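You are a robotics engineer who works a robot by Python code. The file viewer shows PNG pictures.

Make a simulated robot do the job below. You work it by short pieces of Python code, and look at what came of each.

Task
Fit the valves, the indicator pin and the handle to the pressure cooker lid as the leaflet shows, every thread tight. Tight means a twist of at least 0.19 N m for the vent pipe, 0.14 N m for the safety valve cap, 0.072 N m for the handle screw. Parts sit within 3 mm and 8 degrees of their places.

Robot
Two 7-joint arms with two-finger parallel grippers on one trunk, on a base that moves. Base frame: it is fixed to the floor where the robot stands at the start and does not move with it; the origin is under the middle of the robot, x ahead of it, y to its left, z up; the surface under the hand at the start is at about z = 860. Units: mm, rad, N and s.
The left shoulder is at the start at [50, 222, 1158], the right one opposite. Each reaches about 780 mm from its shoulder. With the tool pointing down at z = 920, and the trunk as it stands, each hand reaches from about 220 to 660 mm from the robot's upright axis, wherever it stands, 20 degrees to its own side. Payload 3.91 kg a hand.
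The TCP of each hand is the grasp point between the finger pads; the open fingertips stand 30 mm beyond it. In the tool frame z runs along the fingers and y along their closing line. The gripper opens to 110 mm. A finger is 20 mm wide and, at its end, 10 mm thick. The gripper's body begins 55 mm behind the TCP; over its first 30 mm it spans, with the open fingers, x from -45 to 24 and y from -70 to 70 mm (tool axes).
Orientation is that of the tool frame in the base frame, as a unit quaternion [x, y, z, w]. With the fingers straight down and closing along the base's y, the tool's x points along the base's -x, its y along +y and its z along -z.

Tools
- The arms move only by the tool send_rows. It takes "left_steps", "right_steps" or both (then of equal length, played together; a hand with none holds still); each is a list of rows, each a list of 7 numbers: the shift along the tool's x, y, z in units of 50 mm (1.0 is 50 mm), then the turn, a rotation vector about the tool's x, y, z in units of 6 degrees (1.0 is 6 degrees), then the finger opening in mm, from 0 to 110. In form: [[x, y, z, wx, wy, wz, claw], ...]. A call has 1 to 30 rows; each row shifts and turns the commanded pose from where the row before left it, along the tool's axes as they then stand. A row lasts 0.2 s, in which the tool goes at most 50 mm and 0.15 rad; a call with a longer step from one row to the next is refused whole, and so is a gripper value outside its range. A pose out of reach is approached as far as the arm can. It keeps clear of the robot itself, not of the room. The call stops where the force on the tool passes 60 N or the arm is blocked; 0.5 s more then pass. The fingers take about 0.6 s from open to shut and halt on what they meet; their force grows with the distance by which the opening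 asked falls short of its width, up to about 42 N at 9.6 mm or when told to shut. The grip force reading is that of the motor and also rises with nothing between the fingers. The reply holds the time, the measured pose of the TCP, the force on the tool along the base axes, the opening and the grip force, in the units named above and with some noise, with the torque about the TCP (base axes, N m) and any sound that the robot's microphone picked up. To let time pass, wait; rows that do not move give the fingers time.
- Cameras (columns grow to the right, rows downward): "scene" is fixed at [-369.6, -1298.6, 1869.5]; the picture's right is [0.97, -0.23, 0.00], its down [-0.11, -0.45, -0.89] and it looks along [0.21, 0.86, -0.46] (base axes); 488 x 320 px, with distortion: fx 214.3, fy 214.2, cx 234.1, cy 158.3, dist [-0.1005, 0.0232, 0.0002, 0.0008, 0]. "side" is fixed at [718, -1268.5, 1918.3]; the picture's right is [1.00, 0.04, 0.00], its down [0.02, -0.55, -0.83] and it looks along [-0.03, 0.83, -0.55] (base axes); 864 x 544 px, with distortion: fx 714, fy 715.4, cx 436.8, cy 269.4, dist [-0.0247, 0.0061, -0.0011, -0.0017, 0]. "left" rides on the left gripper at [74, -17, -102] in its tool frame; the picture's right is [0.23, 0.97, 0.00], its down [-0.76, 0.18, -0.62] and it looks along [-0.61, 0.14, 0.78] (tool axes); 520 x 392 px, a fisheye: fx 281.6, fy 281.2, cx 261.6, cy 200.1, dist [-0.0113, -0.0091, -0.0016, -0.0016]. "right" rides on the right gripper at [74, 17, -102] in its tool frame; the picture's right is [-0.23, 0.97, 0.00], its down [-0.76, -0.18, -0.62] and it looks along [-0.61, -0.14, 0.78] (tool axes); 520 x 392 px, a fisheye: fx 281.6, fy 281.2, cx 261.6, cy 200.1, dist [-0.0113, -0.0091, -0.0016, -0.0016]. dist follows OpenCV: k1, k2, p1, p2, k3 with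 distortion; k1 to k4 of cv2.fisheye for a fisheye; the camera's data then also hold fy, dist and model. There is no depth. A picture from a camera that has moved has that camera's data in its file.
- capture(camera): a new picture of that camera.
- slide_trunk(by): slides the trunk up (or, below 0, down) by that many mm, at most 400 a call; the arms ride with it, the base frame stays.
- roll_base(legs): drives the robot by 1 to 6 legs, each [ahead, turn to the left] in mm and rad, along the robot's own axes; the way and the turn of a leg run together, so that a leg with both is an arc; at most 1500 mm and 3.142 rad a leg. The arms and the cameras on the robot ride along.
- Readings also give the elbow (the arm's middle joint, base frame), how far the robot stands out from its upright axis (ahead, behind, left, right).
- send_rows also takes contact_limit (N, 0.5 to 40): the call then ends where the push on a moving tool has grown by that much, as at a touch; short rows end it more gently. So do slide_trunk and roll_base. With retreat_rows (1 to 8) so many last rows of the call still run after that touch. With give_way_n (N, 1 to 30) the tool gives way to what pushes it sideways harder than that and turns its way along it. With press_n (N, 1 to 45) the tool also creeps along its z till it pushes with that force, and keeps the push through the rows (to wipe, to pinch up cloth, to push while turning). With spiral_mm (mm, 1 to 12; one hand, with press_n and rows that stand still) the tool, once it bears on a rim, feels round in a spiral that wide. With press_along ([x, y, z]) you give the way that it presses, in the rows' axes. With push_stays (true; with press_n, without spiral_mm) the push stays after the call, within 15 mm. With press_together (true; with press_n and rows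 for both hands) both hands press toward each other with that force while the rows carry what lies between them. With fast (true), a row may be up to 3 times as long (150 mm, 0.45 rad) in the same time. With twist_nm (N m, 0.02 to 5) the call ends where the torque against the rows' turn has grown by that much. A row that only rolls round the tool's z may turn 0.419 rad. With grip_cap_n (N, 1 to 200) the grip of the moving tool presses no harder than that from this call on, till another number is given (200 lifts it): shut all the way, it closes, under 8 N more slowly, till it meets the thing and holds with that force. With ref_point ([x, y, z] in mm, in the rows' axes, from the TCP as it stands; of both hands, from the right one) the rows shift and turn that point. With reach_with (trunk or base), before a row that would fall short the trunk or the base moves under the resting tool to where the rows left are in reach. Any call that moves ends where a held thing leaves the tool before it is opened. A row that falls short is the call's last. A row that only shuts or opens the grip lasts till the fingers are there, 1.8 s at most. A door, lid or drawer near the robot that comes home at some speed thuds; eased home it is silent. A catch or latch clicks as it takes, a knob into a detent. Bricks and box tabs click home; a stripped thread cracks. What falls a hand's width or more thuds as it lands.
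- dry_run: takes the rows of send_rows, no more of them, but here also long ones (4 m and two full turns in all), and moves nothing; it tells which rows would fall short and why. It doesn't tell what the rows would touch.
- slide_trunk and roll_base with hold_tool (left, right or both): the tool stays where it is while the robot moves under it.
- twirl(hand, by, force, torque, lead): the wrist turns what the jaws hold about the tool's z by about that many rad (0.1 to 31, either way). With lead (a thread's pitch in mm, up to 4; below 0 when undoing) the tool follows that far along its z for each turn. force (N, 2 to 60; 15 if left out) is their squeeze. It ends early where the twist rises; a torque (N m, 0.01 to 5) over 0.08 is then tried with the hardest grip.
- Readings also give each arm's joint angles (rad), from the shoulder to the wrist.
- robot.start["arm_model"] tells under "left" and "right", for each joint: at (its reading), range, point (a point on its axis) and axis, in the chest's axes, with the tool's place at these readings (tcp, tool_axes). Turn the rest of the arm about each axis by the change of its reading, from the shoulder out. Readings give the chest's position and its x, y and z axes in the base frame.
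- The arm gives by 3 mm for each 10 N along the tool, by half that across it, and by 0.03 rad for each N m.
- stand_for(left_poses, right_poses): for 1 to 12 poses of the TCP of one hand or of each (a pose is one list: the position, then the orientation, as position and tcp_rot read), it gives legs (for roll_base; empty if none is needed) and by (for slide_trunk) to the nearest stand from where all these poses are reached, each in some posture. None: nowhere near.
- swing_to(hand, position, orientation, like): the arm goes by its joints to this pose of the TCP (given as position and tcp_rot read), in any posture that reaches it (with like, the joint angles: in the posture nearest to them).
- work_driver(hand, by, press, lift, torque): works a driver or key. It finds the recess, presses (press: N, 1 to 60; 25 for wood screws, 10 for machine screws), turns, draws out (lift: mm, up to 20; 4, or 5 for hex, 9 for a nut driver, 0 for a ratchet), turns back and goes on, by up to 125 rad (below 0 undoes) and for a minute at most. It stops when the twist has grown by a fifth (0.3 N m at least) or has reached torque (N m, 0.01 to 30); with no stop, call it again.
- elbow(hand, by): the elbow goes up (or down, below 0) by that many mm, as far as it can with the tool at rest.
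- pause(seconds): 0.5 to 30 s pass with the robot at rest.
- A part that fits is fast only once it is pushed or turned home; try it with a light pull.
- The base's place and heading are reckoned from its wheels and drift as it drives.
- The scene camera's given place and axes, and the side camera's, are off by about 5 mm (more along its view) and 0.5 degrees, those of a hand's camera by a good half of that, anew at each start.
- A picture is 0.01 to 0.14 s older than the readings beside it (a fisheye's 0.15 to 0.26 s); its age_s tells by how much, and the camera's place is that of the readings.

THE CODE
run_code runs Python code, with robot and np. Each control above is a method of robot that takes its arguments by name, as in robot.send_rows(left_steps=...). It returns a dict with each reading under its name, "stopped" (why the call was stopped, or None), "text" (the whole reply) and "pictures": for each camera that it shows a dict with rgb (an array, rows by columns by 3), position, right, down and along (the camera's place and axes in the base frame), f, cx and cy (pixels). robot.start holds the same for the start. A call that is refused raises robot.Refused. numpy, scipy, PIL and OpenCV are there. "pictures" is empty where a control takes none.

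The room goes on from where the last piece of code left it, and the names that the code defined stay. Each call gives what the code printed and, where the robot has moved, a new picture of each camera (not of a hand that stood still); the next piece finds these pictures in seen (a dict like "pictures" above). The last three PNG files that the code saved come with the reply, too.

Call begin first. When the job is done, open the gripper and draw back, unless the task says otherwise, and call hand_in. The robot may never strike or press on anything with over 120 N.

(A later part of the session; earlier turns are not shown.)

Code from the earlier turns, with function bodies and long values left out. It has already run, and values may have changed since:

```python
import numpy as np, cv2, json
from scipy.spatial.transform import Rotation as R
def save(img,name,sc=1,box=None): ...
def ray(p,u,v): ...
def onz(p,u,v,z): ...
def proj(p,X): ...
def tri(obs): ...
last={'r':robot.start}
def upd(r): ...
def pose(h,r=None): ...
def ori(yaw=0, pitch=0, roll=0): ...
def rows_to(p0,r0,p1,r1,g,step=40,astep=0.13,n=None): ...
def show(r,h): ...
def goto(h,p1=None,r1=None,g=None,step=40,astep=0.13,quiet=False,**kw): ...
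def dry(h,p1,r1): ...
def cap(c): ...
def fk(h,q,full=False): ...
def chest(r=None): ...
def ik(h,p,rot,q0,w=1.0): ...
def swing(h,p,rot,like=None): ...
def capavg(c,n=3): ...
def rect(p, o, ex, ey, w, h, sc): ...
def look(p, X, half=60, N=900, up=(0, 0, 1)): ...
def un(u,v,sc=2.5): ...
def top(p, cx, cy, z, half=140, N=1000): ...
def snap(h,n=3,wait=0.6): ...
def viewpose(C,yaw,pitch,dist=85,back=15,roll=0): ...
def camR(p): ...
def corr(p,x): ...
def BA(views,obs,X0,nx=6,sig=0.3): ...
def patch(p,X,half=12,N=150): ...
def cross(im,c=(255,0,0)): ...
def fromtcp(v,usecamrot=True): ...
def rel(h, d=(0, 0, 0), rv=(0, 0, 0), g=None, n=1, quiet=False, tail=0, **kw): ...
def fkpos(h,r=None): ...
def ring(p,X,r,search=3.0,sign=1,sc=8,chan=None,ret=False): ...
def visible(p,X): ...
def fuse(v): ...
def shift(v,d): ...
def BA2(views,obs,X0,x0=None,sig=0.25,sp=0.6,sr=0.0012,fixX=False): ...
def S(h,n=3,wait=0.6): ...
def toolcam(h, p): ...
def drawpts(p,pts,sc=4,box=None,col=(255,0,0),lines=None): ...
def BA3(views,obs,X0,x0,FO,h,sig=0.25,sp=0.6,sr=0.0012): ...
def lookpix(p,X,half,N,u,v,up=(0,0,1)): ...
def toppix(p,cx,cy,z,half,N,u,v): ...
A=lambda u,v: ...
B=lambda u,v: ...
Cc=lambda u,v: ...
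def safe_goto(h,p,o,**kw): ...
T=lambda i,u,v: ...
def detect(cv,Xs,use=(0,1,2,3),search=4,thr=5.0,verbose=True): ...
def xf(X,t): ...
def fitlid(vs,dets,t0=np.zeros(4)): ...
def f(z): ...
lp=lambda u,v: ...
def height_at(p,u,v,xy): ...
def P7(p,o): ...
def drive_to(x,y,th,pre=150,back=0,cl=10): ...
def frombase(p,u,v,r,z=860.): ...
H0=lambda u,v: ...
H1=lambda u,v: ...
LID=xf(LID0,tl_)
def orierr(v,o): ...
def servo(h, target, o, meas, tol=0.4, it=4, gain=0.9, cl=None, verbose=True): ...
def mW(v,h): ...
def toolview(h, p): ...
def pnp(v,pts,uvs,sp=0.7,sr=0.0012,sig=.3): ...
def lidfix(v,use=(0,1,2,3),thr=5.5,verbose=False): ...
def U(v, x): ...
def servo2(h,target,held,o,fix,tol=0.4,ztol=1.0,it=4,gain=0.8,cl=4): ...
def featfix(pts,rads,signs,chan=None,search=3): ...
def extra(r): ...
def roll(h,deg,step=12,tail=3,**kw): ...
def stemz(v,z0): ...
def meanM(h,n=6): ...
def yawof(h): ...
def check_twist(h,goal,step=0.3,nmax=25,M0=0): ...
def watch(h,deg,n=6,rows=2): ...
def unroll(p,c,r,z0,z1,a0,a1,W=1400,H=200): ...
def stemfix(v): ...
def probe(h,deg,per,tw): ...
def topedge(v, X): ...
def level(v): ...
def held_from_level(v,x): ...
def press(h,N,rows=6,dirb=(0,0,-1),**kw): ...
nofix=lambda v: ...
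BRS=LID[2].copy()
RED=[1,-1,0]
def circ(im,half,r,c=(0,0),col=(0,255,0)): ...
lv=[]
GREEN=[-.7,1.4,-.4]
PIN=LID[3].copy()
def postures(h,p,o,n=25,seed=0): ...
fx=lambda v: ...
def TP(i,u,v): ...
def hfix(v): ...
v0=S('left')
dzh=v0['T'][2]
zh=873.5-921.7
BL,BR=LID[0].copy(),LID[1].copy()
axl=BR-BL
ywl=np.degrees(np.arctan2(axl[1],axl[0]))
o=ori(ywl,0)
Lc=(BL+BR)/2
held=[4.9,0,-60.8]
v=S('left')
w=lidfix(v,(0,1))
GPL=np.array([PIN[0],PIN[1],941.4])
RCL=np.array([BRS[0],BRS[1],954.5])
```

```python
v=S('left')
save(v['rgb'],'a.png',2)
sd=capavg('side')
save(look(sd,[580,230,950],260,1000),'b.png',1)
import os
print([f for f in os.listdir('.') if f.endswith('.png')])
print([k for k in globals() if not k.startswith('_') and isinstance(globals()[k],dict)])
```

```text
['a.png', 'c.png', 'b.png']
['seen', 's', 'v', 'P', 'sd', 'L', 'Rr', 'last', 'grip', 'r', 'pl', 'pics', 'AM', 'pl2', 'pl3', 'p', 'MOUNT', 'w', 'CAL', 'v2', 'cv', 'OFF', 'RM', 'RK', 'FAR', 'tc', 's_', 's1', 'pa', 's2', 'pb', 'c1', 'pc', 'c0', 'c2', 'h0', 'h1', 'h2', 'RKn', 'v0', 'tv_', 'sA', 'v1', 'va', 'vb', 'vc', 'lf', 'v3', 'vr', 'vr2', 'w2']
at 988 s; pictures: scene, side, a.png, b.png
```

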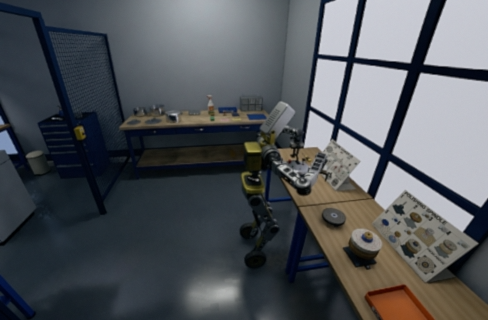

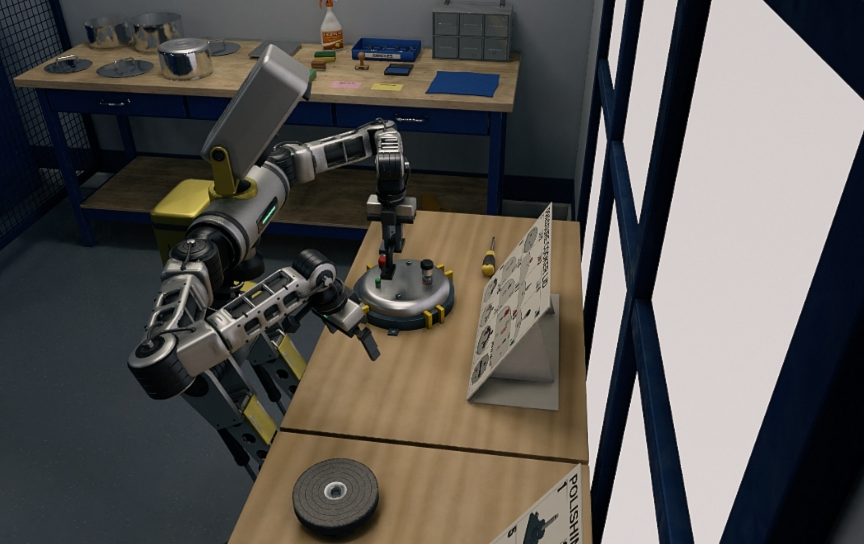

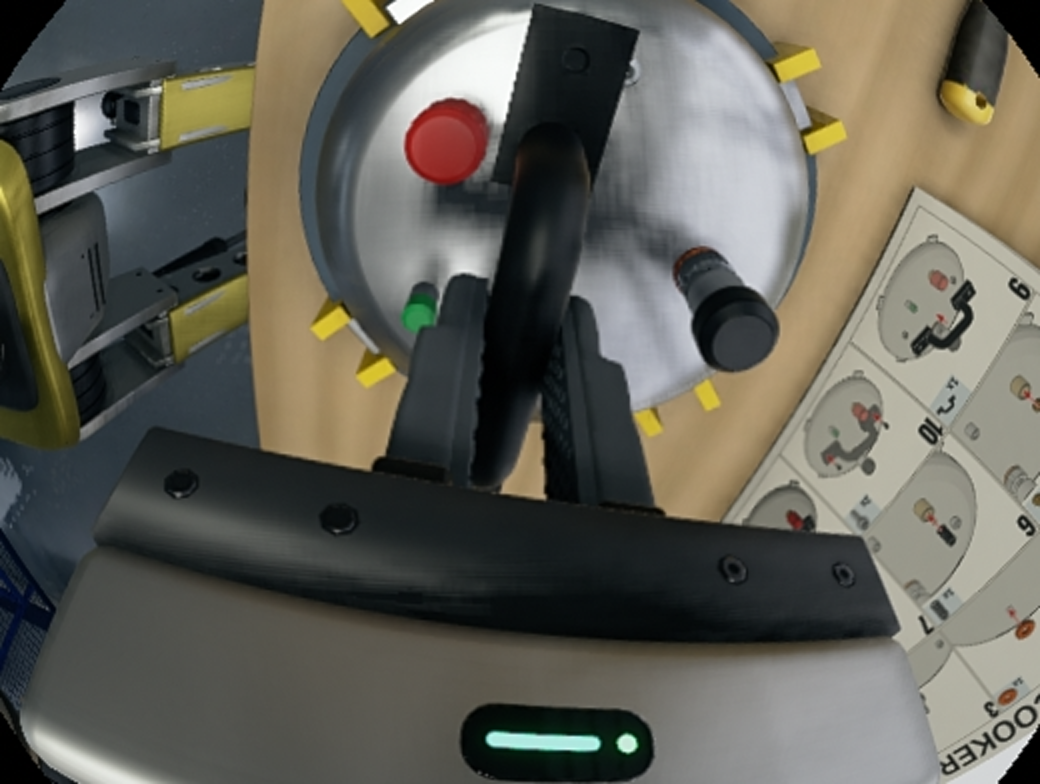

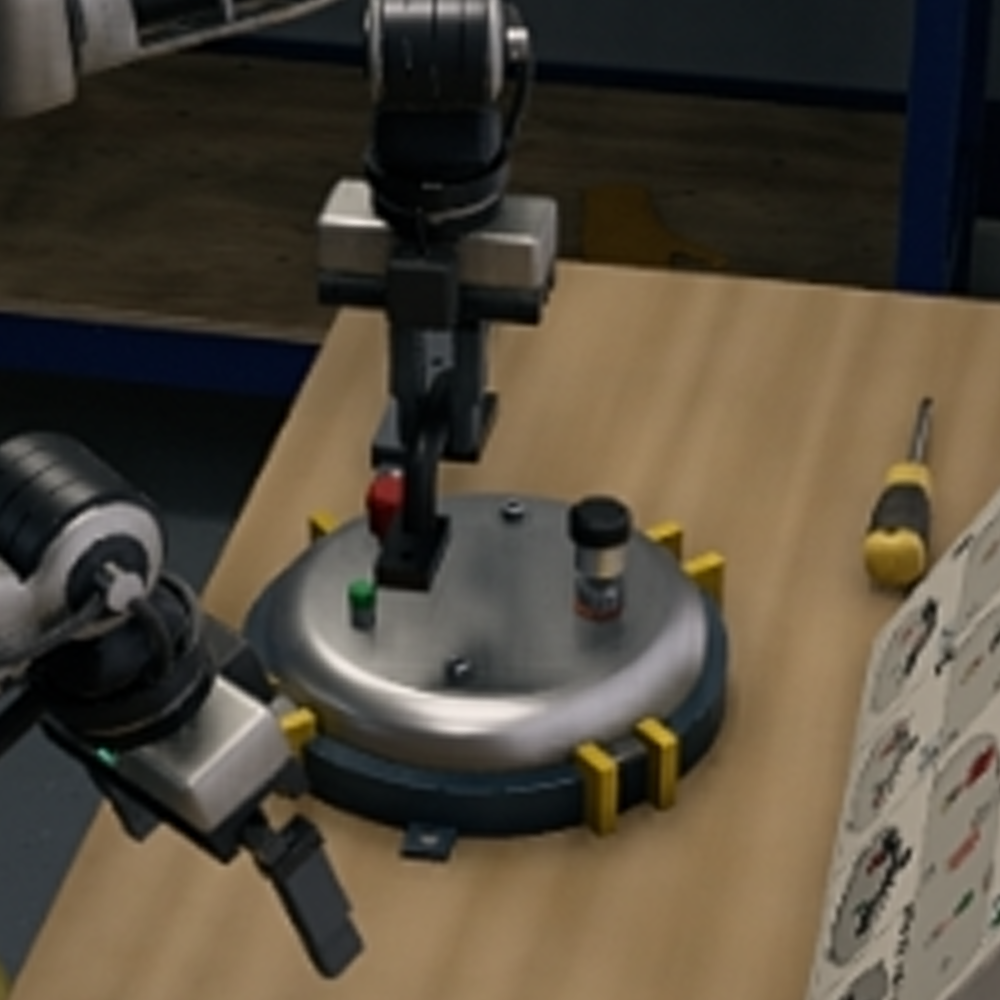

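```python
def capfix(v,verbose=True):
    P_=[];uv=[];scs=[]
    for X_,r_,ch in ((np.array([526.8,239.25,954.5]),13.2,RED),(np.array(GPL),7,GREEN)):
        Y,sc=ring(v,X_,r_,sign=-1,chan=ch,search=3); scs.append(round(sc,1))
        if sc>4.5: P_.append(X_); uv.append(proj(v,Y)[0])
    if not P_: print('no feats',scs); return v
    w,d,res=pnp(v,np.array(P_),uv,sp=.8)
    if verbose: print('   fix',d[:3],'sc',scs,'res',np.round(np.abs(res).max(),2))
    return w
o=ori(ywl,0)
rel('left',[22,-3,0],n=4,contact_limit=4)
v,err=servo2('left',[Lc[0],Lc[1],950],held,o,capfix,it=3)
save(v['rgb'],'a.png',2)
save(top(v,570,230,950,90,900),'b.png',1)
```

```text
left t=989.5 pos [ 577.9  204.8 1036.3] z [-0. -0. -1.] yaw -94.9 F [0.0, -0.8, -1.5] M [0.02, 0.0, 0.02] gap 17.2 gf 32.9 stop None
   fix [ 0.2  -0.68 -0.33] sc [np.float64(7.2), np.float64(6.6)] res 0.17
  err [  2.73  -0.23 -25.51] ori [ 0.06  0.06 -0.01] F [0.02, 0.22, -1.39]
   fix [ 0.2  -0.63 -0.34] sc [np.float64(7.8), np.float64(7.2)] res 0.14
  err [-2.2   0.38  2.08] ori [ 0.08  0.02 -0.03] F [0.18, 0.29, -0.67]
   fix [-0.81 -0.18  0.16] sc [np.float64(7.6), np.float64(6.8)] res 0.13
  err [0.83 0.69 0.52] ori [ 0.13  0.03 -0.02] F [0.37, -0.07, -1.37]
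   fix [-0.23 -0.57 -0.43] sc [np.float64(7.5), np.float64(7.0)] res 0.2
  err [ 0.75  0.57 -0.47] ori [0.14 0.06 0.01] F [0.01, 0.28, -1.11]
at 995 s; pictures: scene, left, side, a.png, b.png
```

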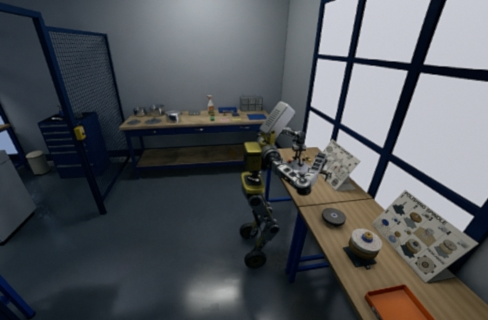

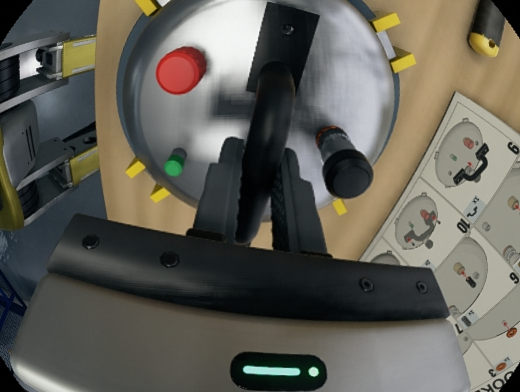

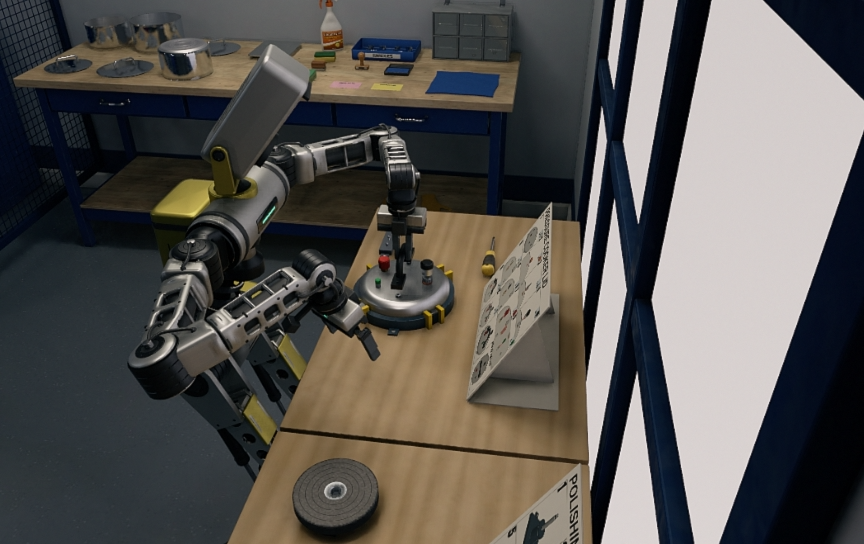

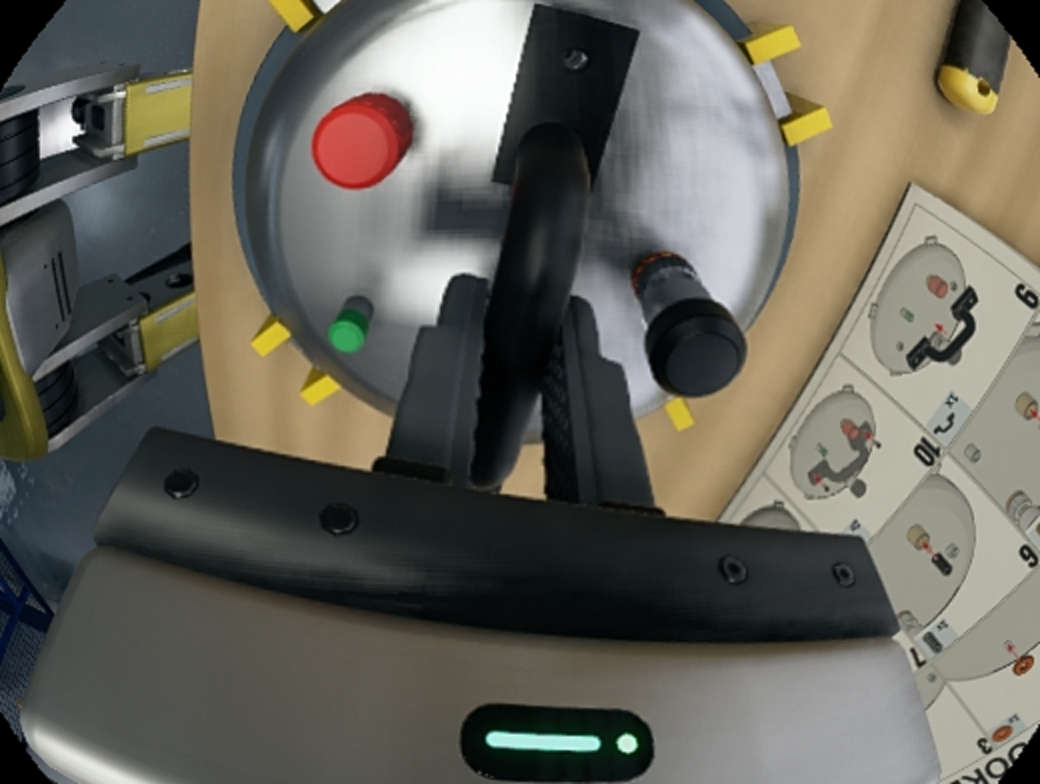

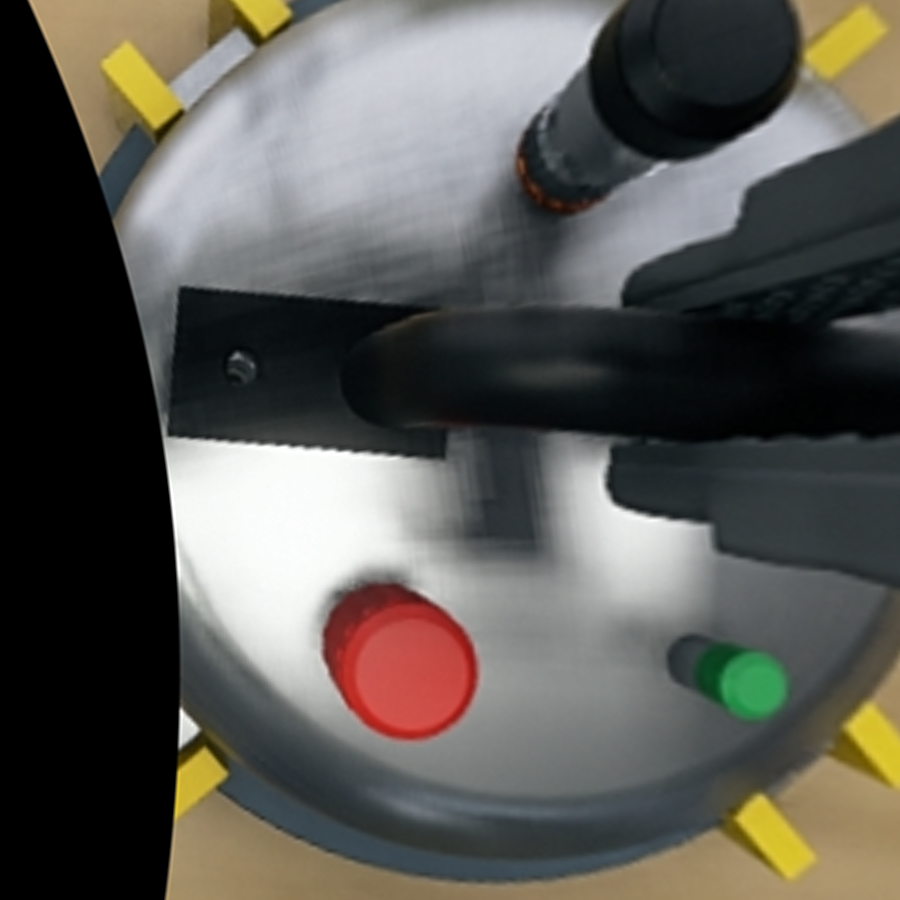

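```python
safe_goto('right',np.array([520,-60,1020.]),ori(80,40),contact_limit=None) if False else safe_goto('right',np.array([520,-60,1020.]),ori(80,40))
tg=np.array([BR[0],BR[1],935.])
pr=tg+[0,0,42]-R.from_euler('z',80,degrees=True).apply([95,17,0])
print(pr)
safe_goto('right',pr,ori(80,50),contact_limit=5)
vr=S('right')
save(vr['rgb'],'a.png',2)
im=look(vr,[BR[0],BR[1],940],40,900)
save(im,'b.png',1)
```

```text
right t=996.3 pos [ 523.   -59.8 1019.6] z [ 0.11  0.63 -0.77] yaw 79.9 F [-0.3, -0.3, 0.1] M [0.0, 0.04, 0.03] gap 110.0 gf 0.0 stop None
[573.48  28.68 977.  ]
right t=1001.1 pos [572.6  27.4 979.4] z [ 0.14  0.75 -0.64] yaw 79.9 F [0.0, -0.1, -0.4] M [0.0, 0.0, -0.01] gap 110.0 gf 0.0 stop None
at 1002 s; pictures: scene, right, side, a.png, b.png
```

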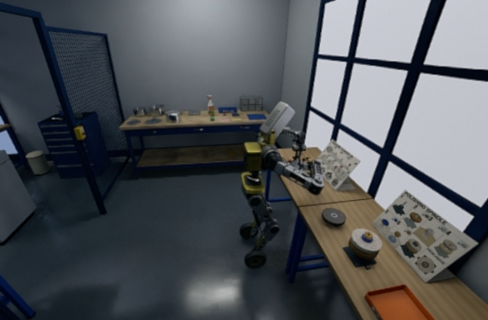

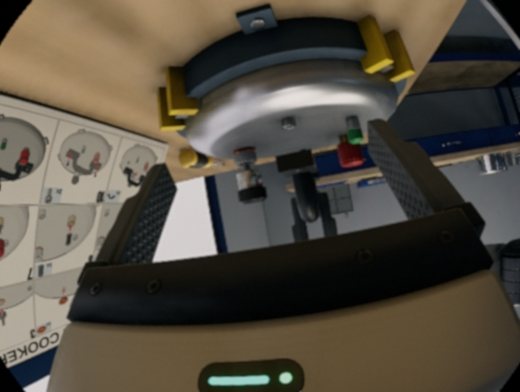

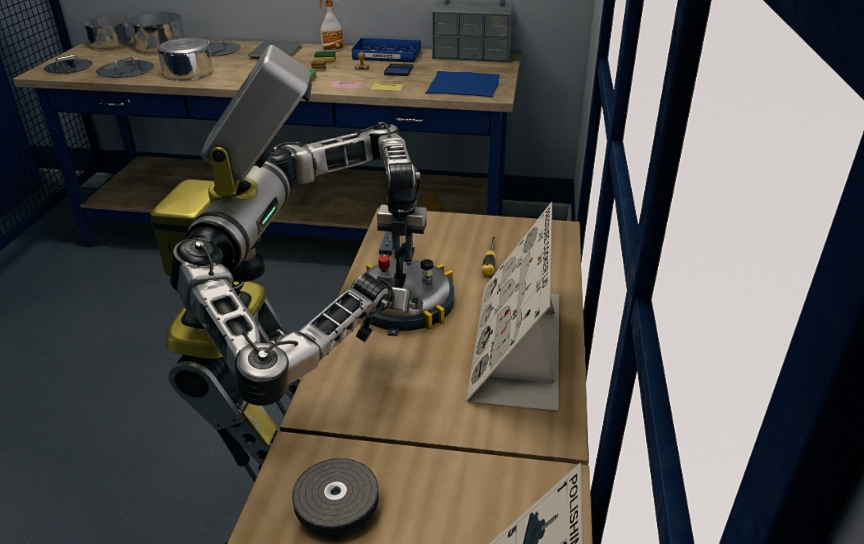

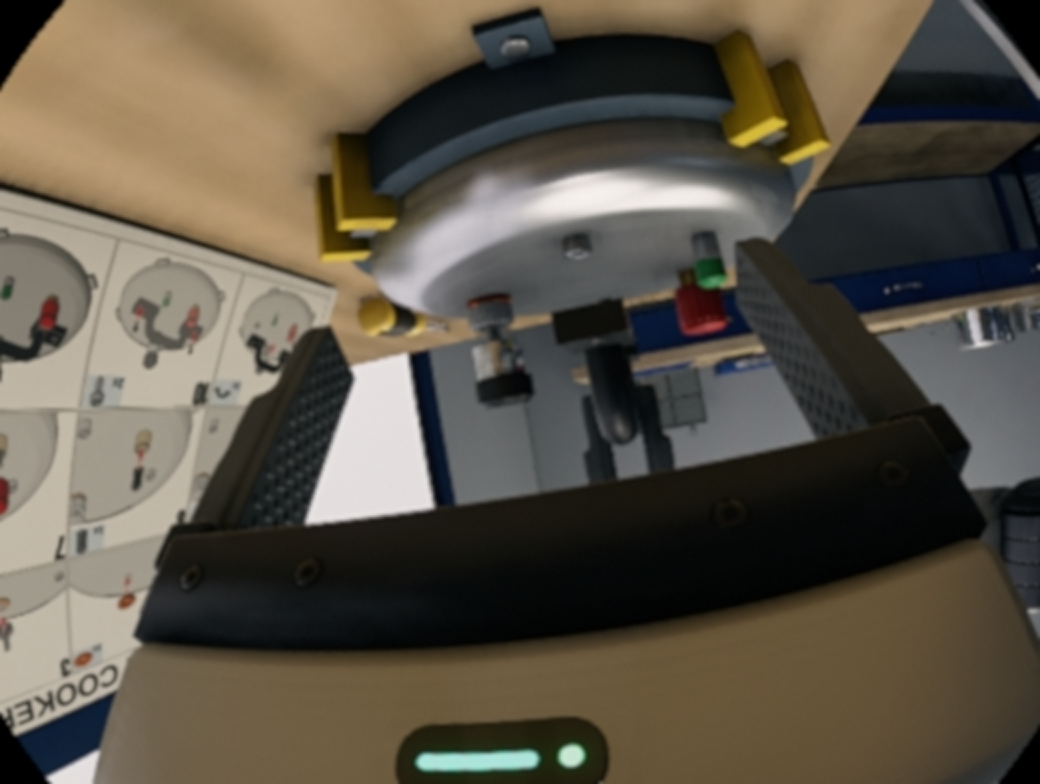

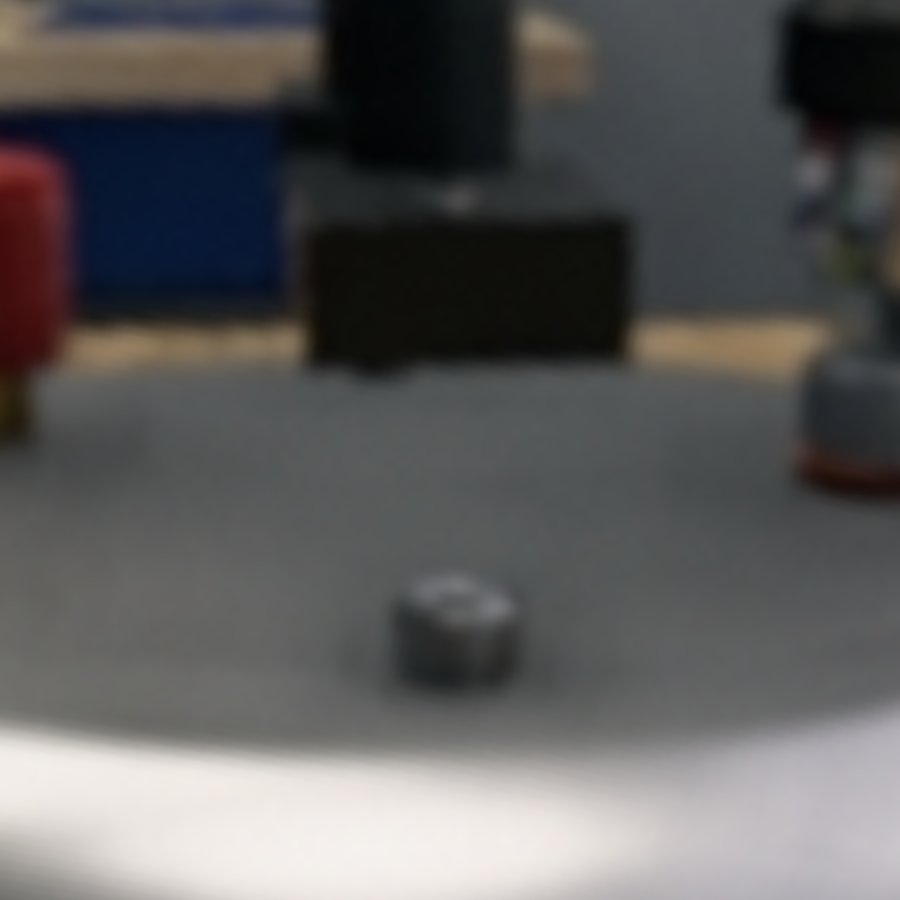

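```python
rel('left',[0.5,0.4,-17],n=6,contact_limit=3)
v,err=servo2('left',[Lc[0],Lc[1],932],held,o,capfix,it=3,tol=0.45,ztol=1.5,cl=3)
vr=S('right')
a=look(vr,[BR[0],BR[1],935],30,700)
b=top(v,BL[0],BL[1],927.5,20,700)
save(np.hstack([a,b]),'b.png',1)
```

```text
left t=1003.4 pos [580.3 205.5 994.3] z [ 0. -0. -1.] yaw -94.9 F [0.4, 0.3, -1.4] M [-0.01, 0.0, -0.03] gap 17.2 gf 33.0 stop None
   fix [ 0.05 -1.05 -0.63] sc [np.float64(7.5), np.float64(7.1)] res 0.23
  err [ 0.03 -0.6  -1.67] ori [ 0.07  0.03 -0.02] F [-0.37, 0.26, -0.95]
   fix [ 0.11 -1.06 -0.59] sc [np.float64(7.8), np.float64(7.3)] res 0.22
  err [-0.05 -0.54 -1.76] ori [ 0.07  0.04 -0.02] F [0.0, 0.04, -0.7]
   fix [-0.54  0.17 -0.79] sc [np.float64(7.6), np.float64(7.2)] res 0.23
  err [-0.18 -0.34  0.43] ori [ 0.11  0.06 -0.04] F [-0.41, 0.11, -0.7]
at 1007 s; pictures: scene, left, side, b.png
```

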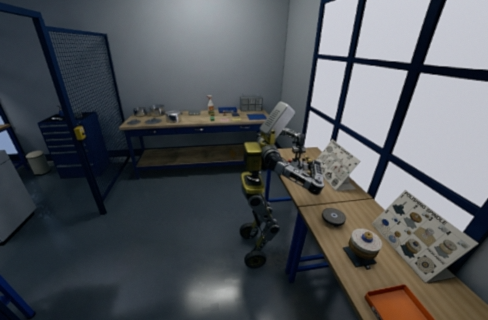

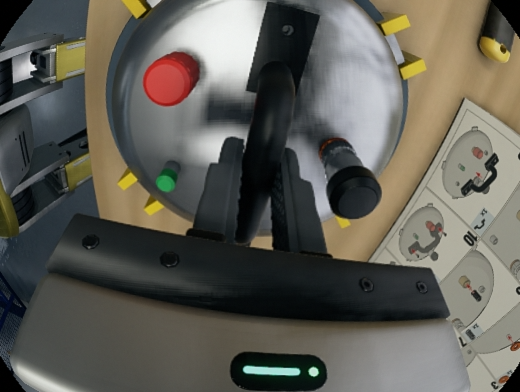

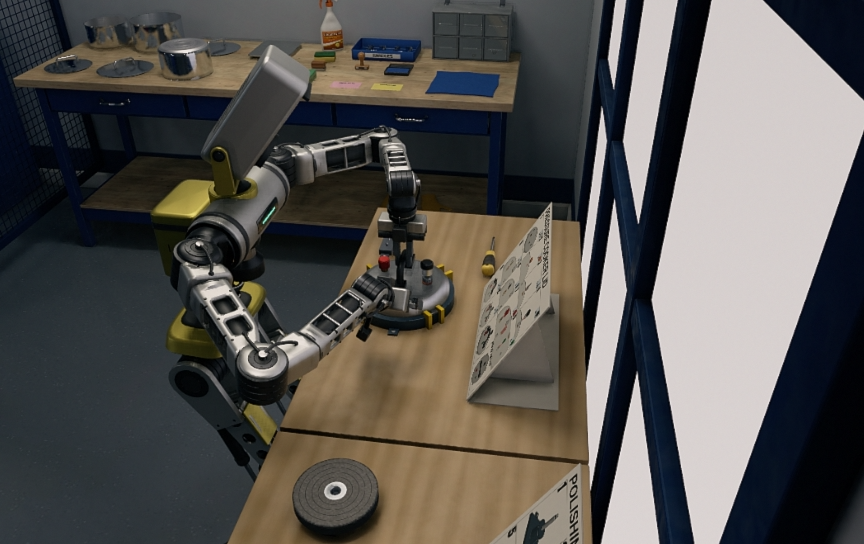

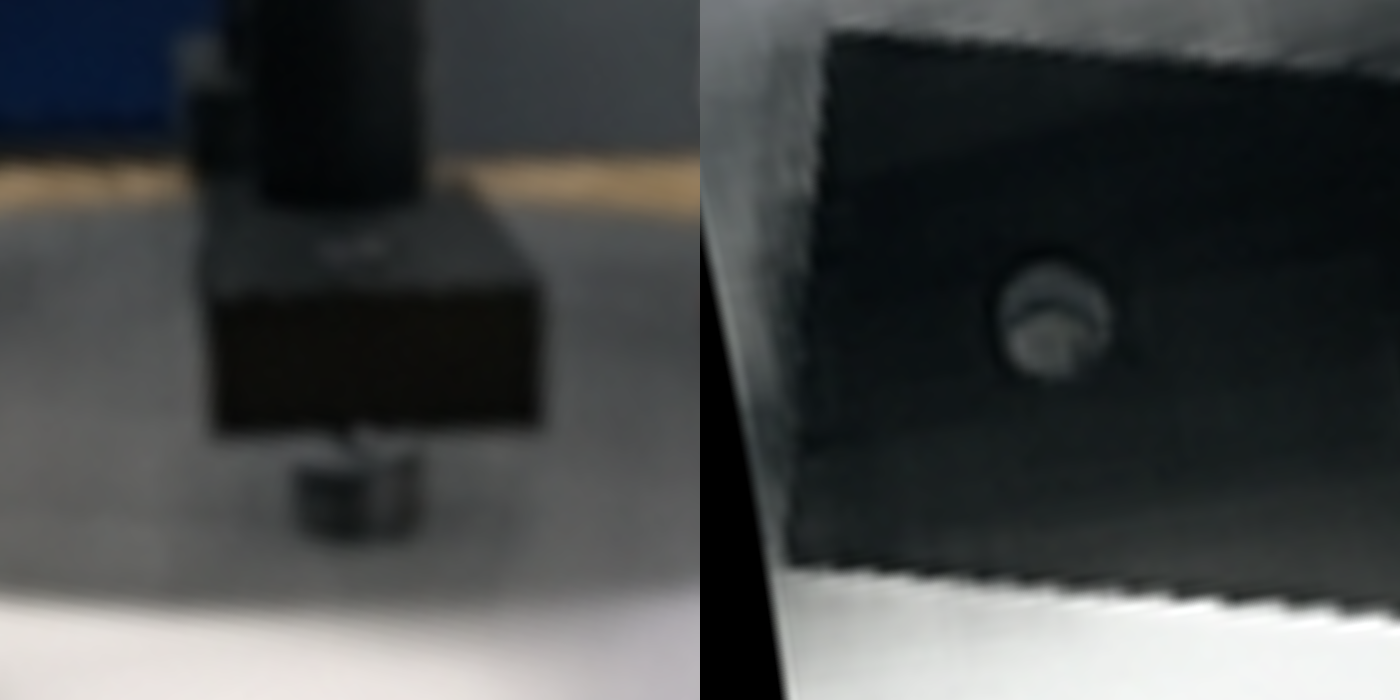

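```python
r=rel('left',[0,-0.2,-14],n=14,contact_limit=3)
print(extra(r))
v=capfix(S('left')); print('feet bottom',v['T']+U(v,held),last['r']['left_mean force'])
vr=S('right')
a=look(vr,[BR[0],BR[1],930],30,700)
b=top(v,BL[0],BL[1],927.5,20,700)
save(np.hstack([a,b]),'b.png',1)
```

```text
left t=1009.0 pos [581.5 203.9 986.2] z [-0.01 -0.   -1.  ] yaw -95.1 F [-2.8, 0.0, -0.9] M [0.02, 0.16, -0.01] gap 17.2 gf 32.8 stop stopped in row 7 (left hand): the force on the tool changed by as much as was asked; the commanded pose now lies on the row's line, as far along as the tool got
["left joints allow a turn about the tool's z of: [2.618, -3.142]", 'stops so far: 1', "stopped in row 7 (left hand): the force on the tool changed by as much as was asked; the commanded pose now lies on the row's line, as far along as the tool got"]
   fix [-0.82 -0.09 -0.28] sc [np.float64(7.7), np.float64(7.1)] res 0.14
feet bottom [579.5  198.63 925.94] [-2.48, 0.03, -2.28]
at 1010 s; pictures: scene, left, side, b.png
```

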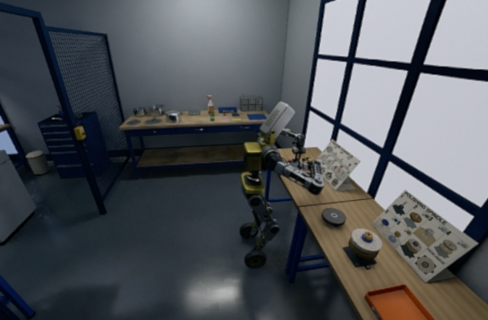

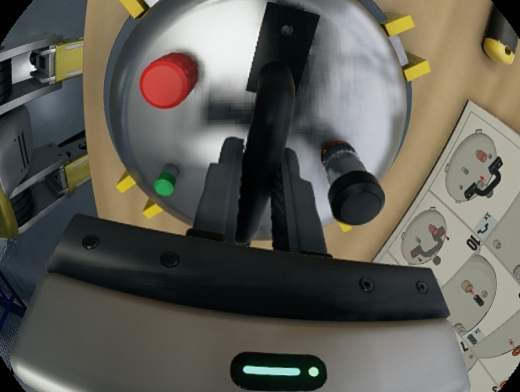

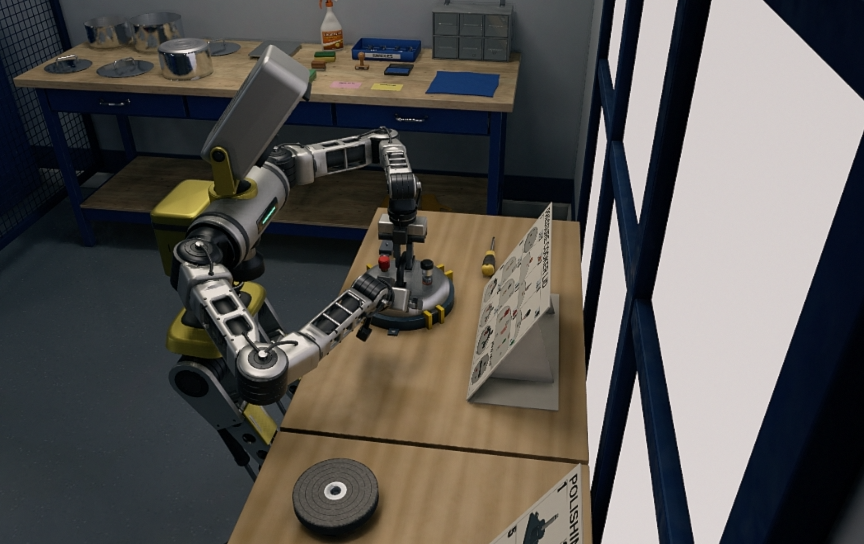

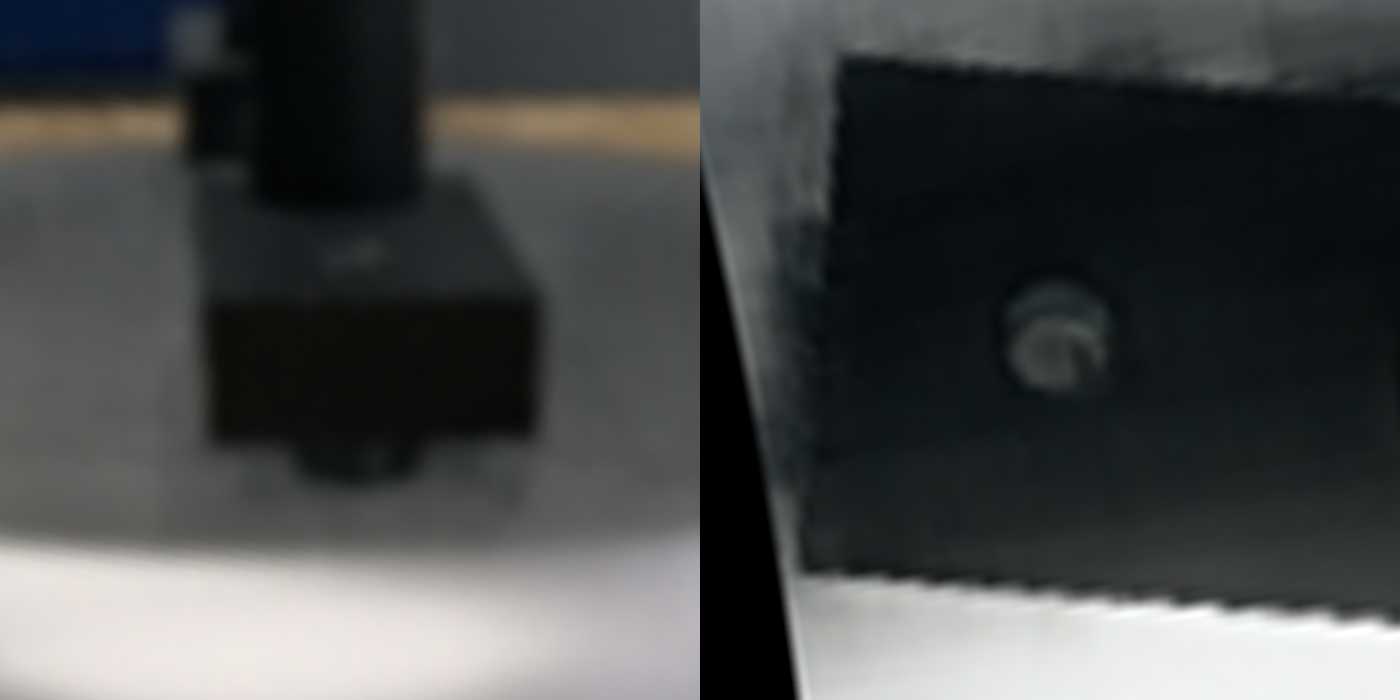

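```python
r=rel('left',[-0.6,0,-9],n=9,contact_limit=5)
print(extra(r))
v=capfix(S('left')); print('feet bottom',v['T']+U(v,held),last['r']['left_mean force'])
vr=S('right')
a=look(vr,[BR[0],BR[1],930],30,700)
b=top(v,BL[0],BL[1],927.5,20,700)
save(np.hstack([a,b]),'b.png',1)
```

```text
left t=1012.8 pos [580.9 205.1 981.3] z [-0. -0. -1.] yaw -94.9 F [0.1, -3.4, 0.7] M [0.04, -0.02, 0.03] gap 17.2 gf 32.4 stop stopped in row 9 (left hand): the force on the tool changed by as much as was asked; the commanded pose now lies on the row's line, as far along as the tool got
["left joints allow a turn about the tool's z of: [2.618, -3.142]", 'stops so far: 1', "stopped in row 9 (left hand): the force on the tool changed by as much as was asked; the commanded pose now lies on the row's line, as far along as the tool got"]
   fix [-0.62 -1.18 -0.92] sc [np.float64(7.6), np.float64(7.2)] res 0.37
feet bottom [579.78 199.1  920.92] [-0.44, -2.93, 0.45]
at 1014 s; pictures: scene, left, side, b.png
```

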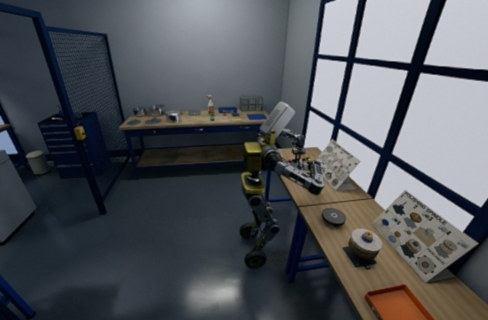

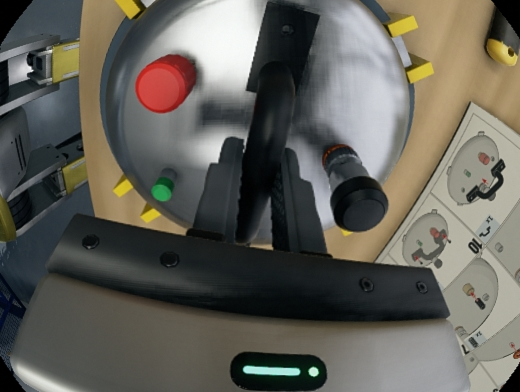

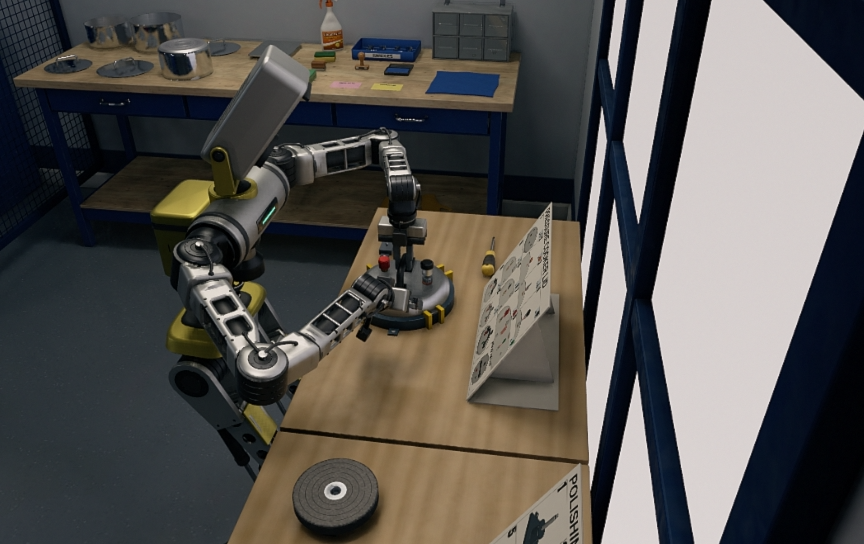

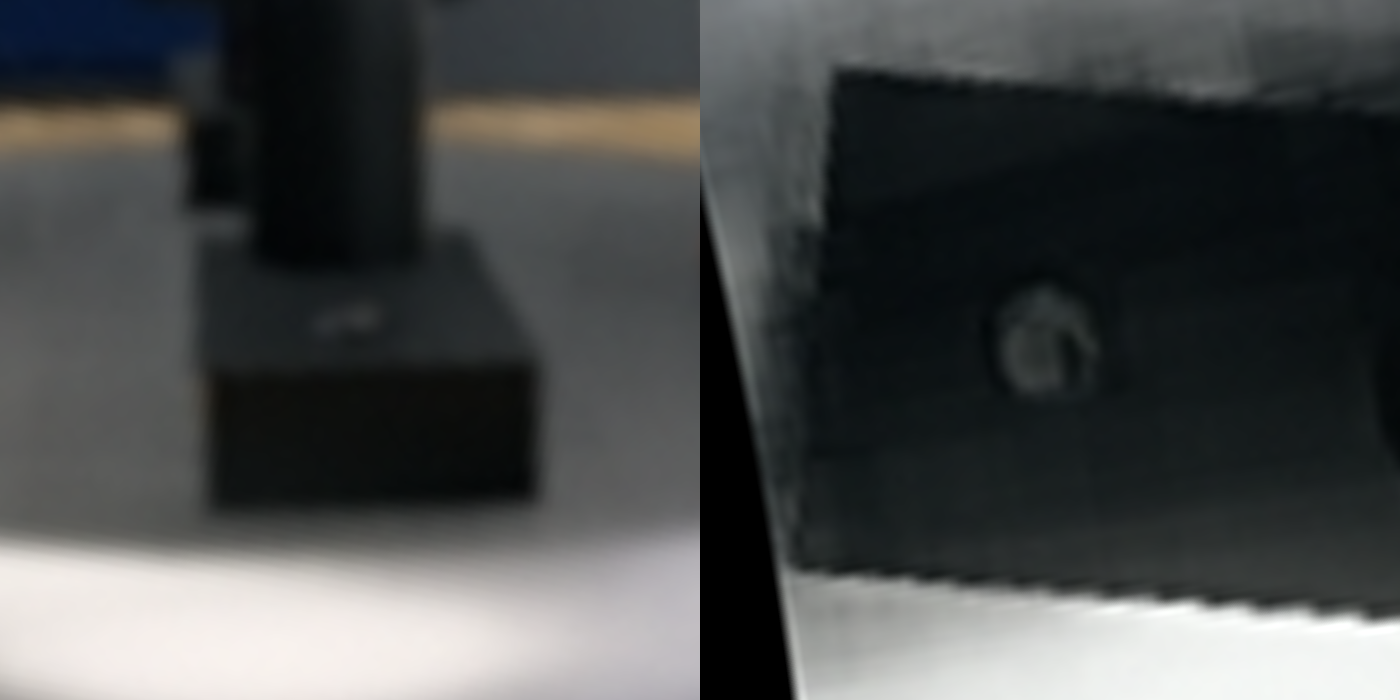

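```python
rel('left',[0,-0.5,0],n=1,tail=2)
r=press('left',10,8)
v=capfix(S('left')); print('feet bottom',v['T']+U(v,held),last['r']['left_mean force'])
vr=S('right')
a=look(vr,[BR[0],BR[1],930],30,700)
b=top(v,BL[0],BL[1],933.5,20,700)
save(np.hstack([a,b]),'b.png',1)
```

```text
left t=1014.6 pos [580.8 205.2 981.8] z [-0. -0. -1.] yaw -94.9 F [-0.2, 0.4, -0.9] M [-0.01, 0.03, 0.03] gap 17.2 gf 32.6 stop None
left t=1016.4 pos [580.9 205.  981.2] z [ 0.  0. -1.] yaw -94.9 F [-0.3, 1.7, 9.6] M [0.09, 0.16, 0.02] gap 17.2 gf 32.9 stop None
   meanF [-0.46, 0.65, 8.47] []
   fix [-0.58 -1.15 -0.88] sc [np.float64(7.7), np.float64(7.2)] res 0.34
feet bottom [579.88 199.04 920.82] [-0.58, 0.99, 8.42]
at 1018 s; pictures: scene, side, b.png
```

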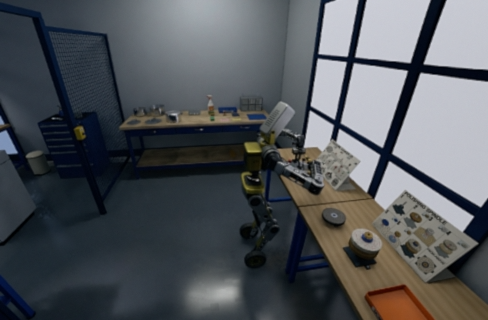

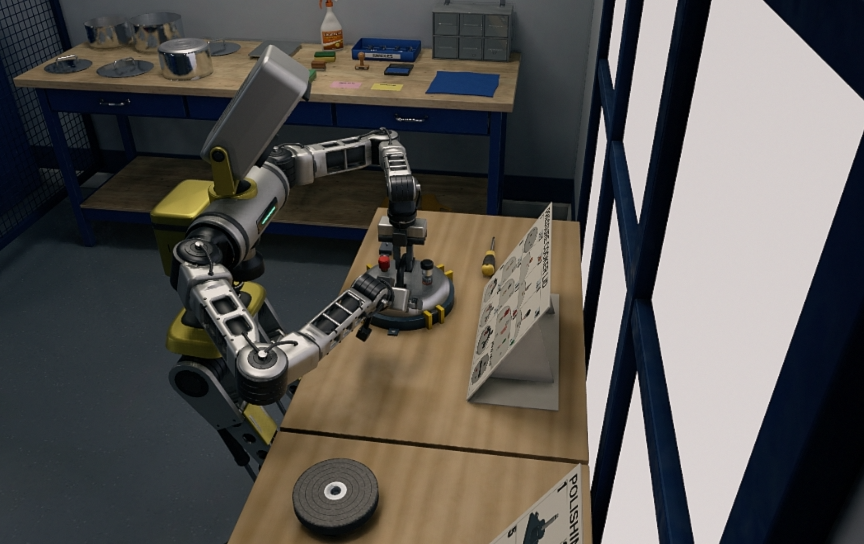

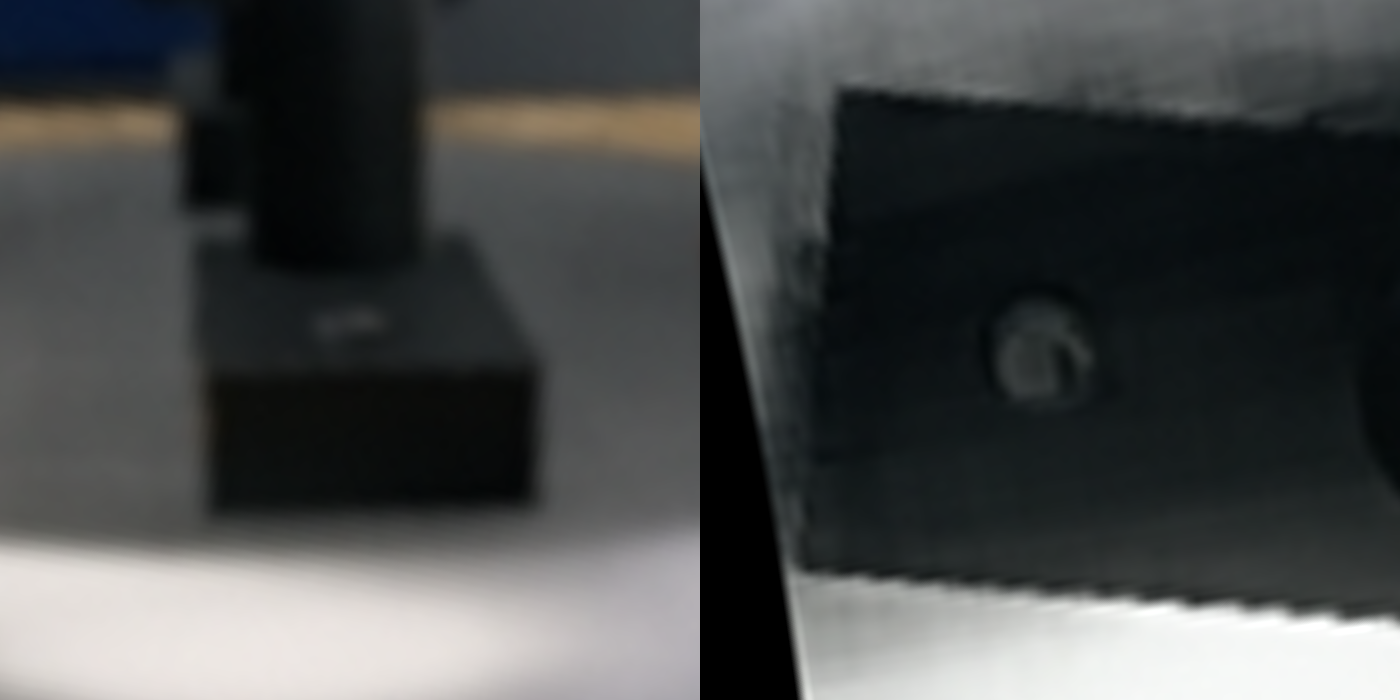

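```python
rel('left',[0,0,2],n=2,tail=2)
rel('left',g=28,tail=4)
rel('left',[0,0,20],g=34,n=4,contact_limit=4)
rel('left',[0,0,50],n=5,contact_limit=4)
v=capfix(S('left'))
vr=S('right')
a=look(vr,[BR[0],BR[1],930],30,700)
b=top(v,BL[0],BL[1],933.5,20,700)
save(np.hstack([a,b]),'b.png',1)
save(v['rgb'],'a.png',2)
```

```text
left t=1018.5 pos [581.  205.  981.2] z [ 0.  0. -1.] yaw -94.9 F [-0.7, 0.6, 6.3] M [0.06, 0.12, 0.02] gap 17.2 gf 32.8 stop None
left t=1020.3 pos [580.9 205.1 981.2] z [ 0.  0. -1.] yaw -94.9 F [0.3, 0.3, 0.3] M [0.01, -0.01, 0.02] gap 28.1 gf 0.1 stop None
left t=1021.5 pos [580.9 204.  999.1] z [-0. -0. -1.] yaw -94.9 F [-0.1, -0.6, 0.5] M [0.01, -0.01, -0.01] gap 33.7 gf 0.1 stop None
left t=1024.0 pos [ 581.1  202.1 1050. ] z [-0. -0. -1.] yaw -94.9 F [-0.7, 0.7, -0.3] M [0.04, 0.0, -0.01] gap 33.7 gf 0.0 stop None
   fix [-0.45 -0.07 -0.6 ] sc [np.float64(7.0), np.float64(6.2)] res 0.32
at 1025 s; pictures: scene, left, side, b.png, a.png
```

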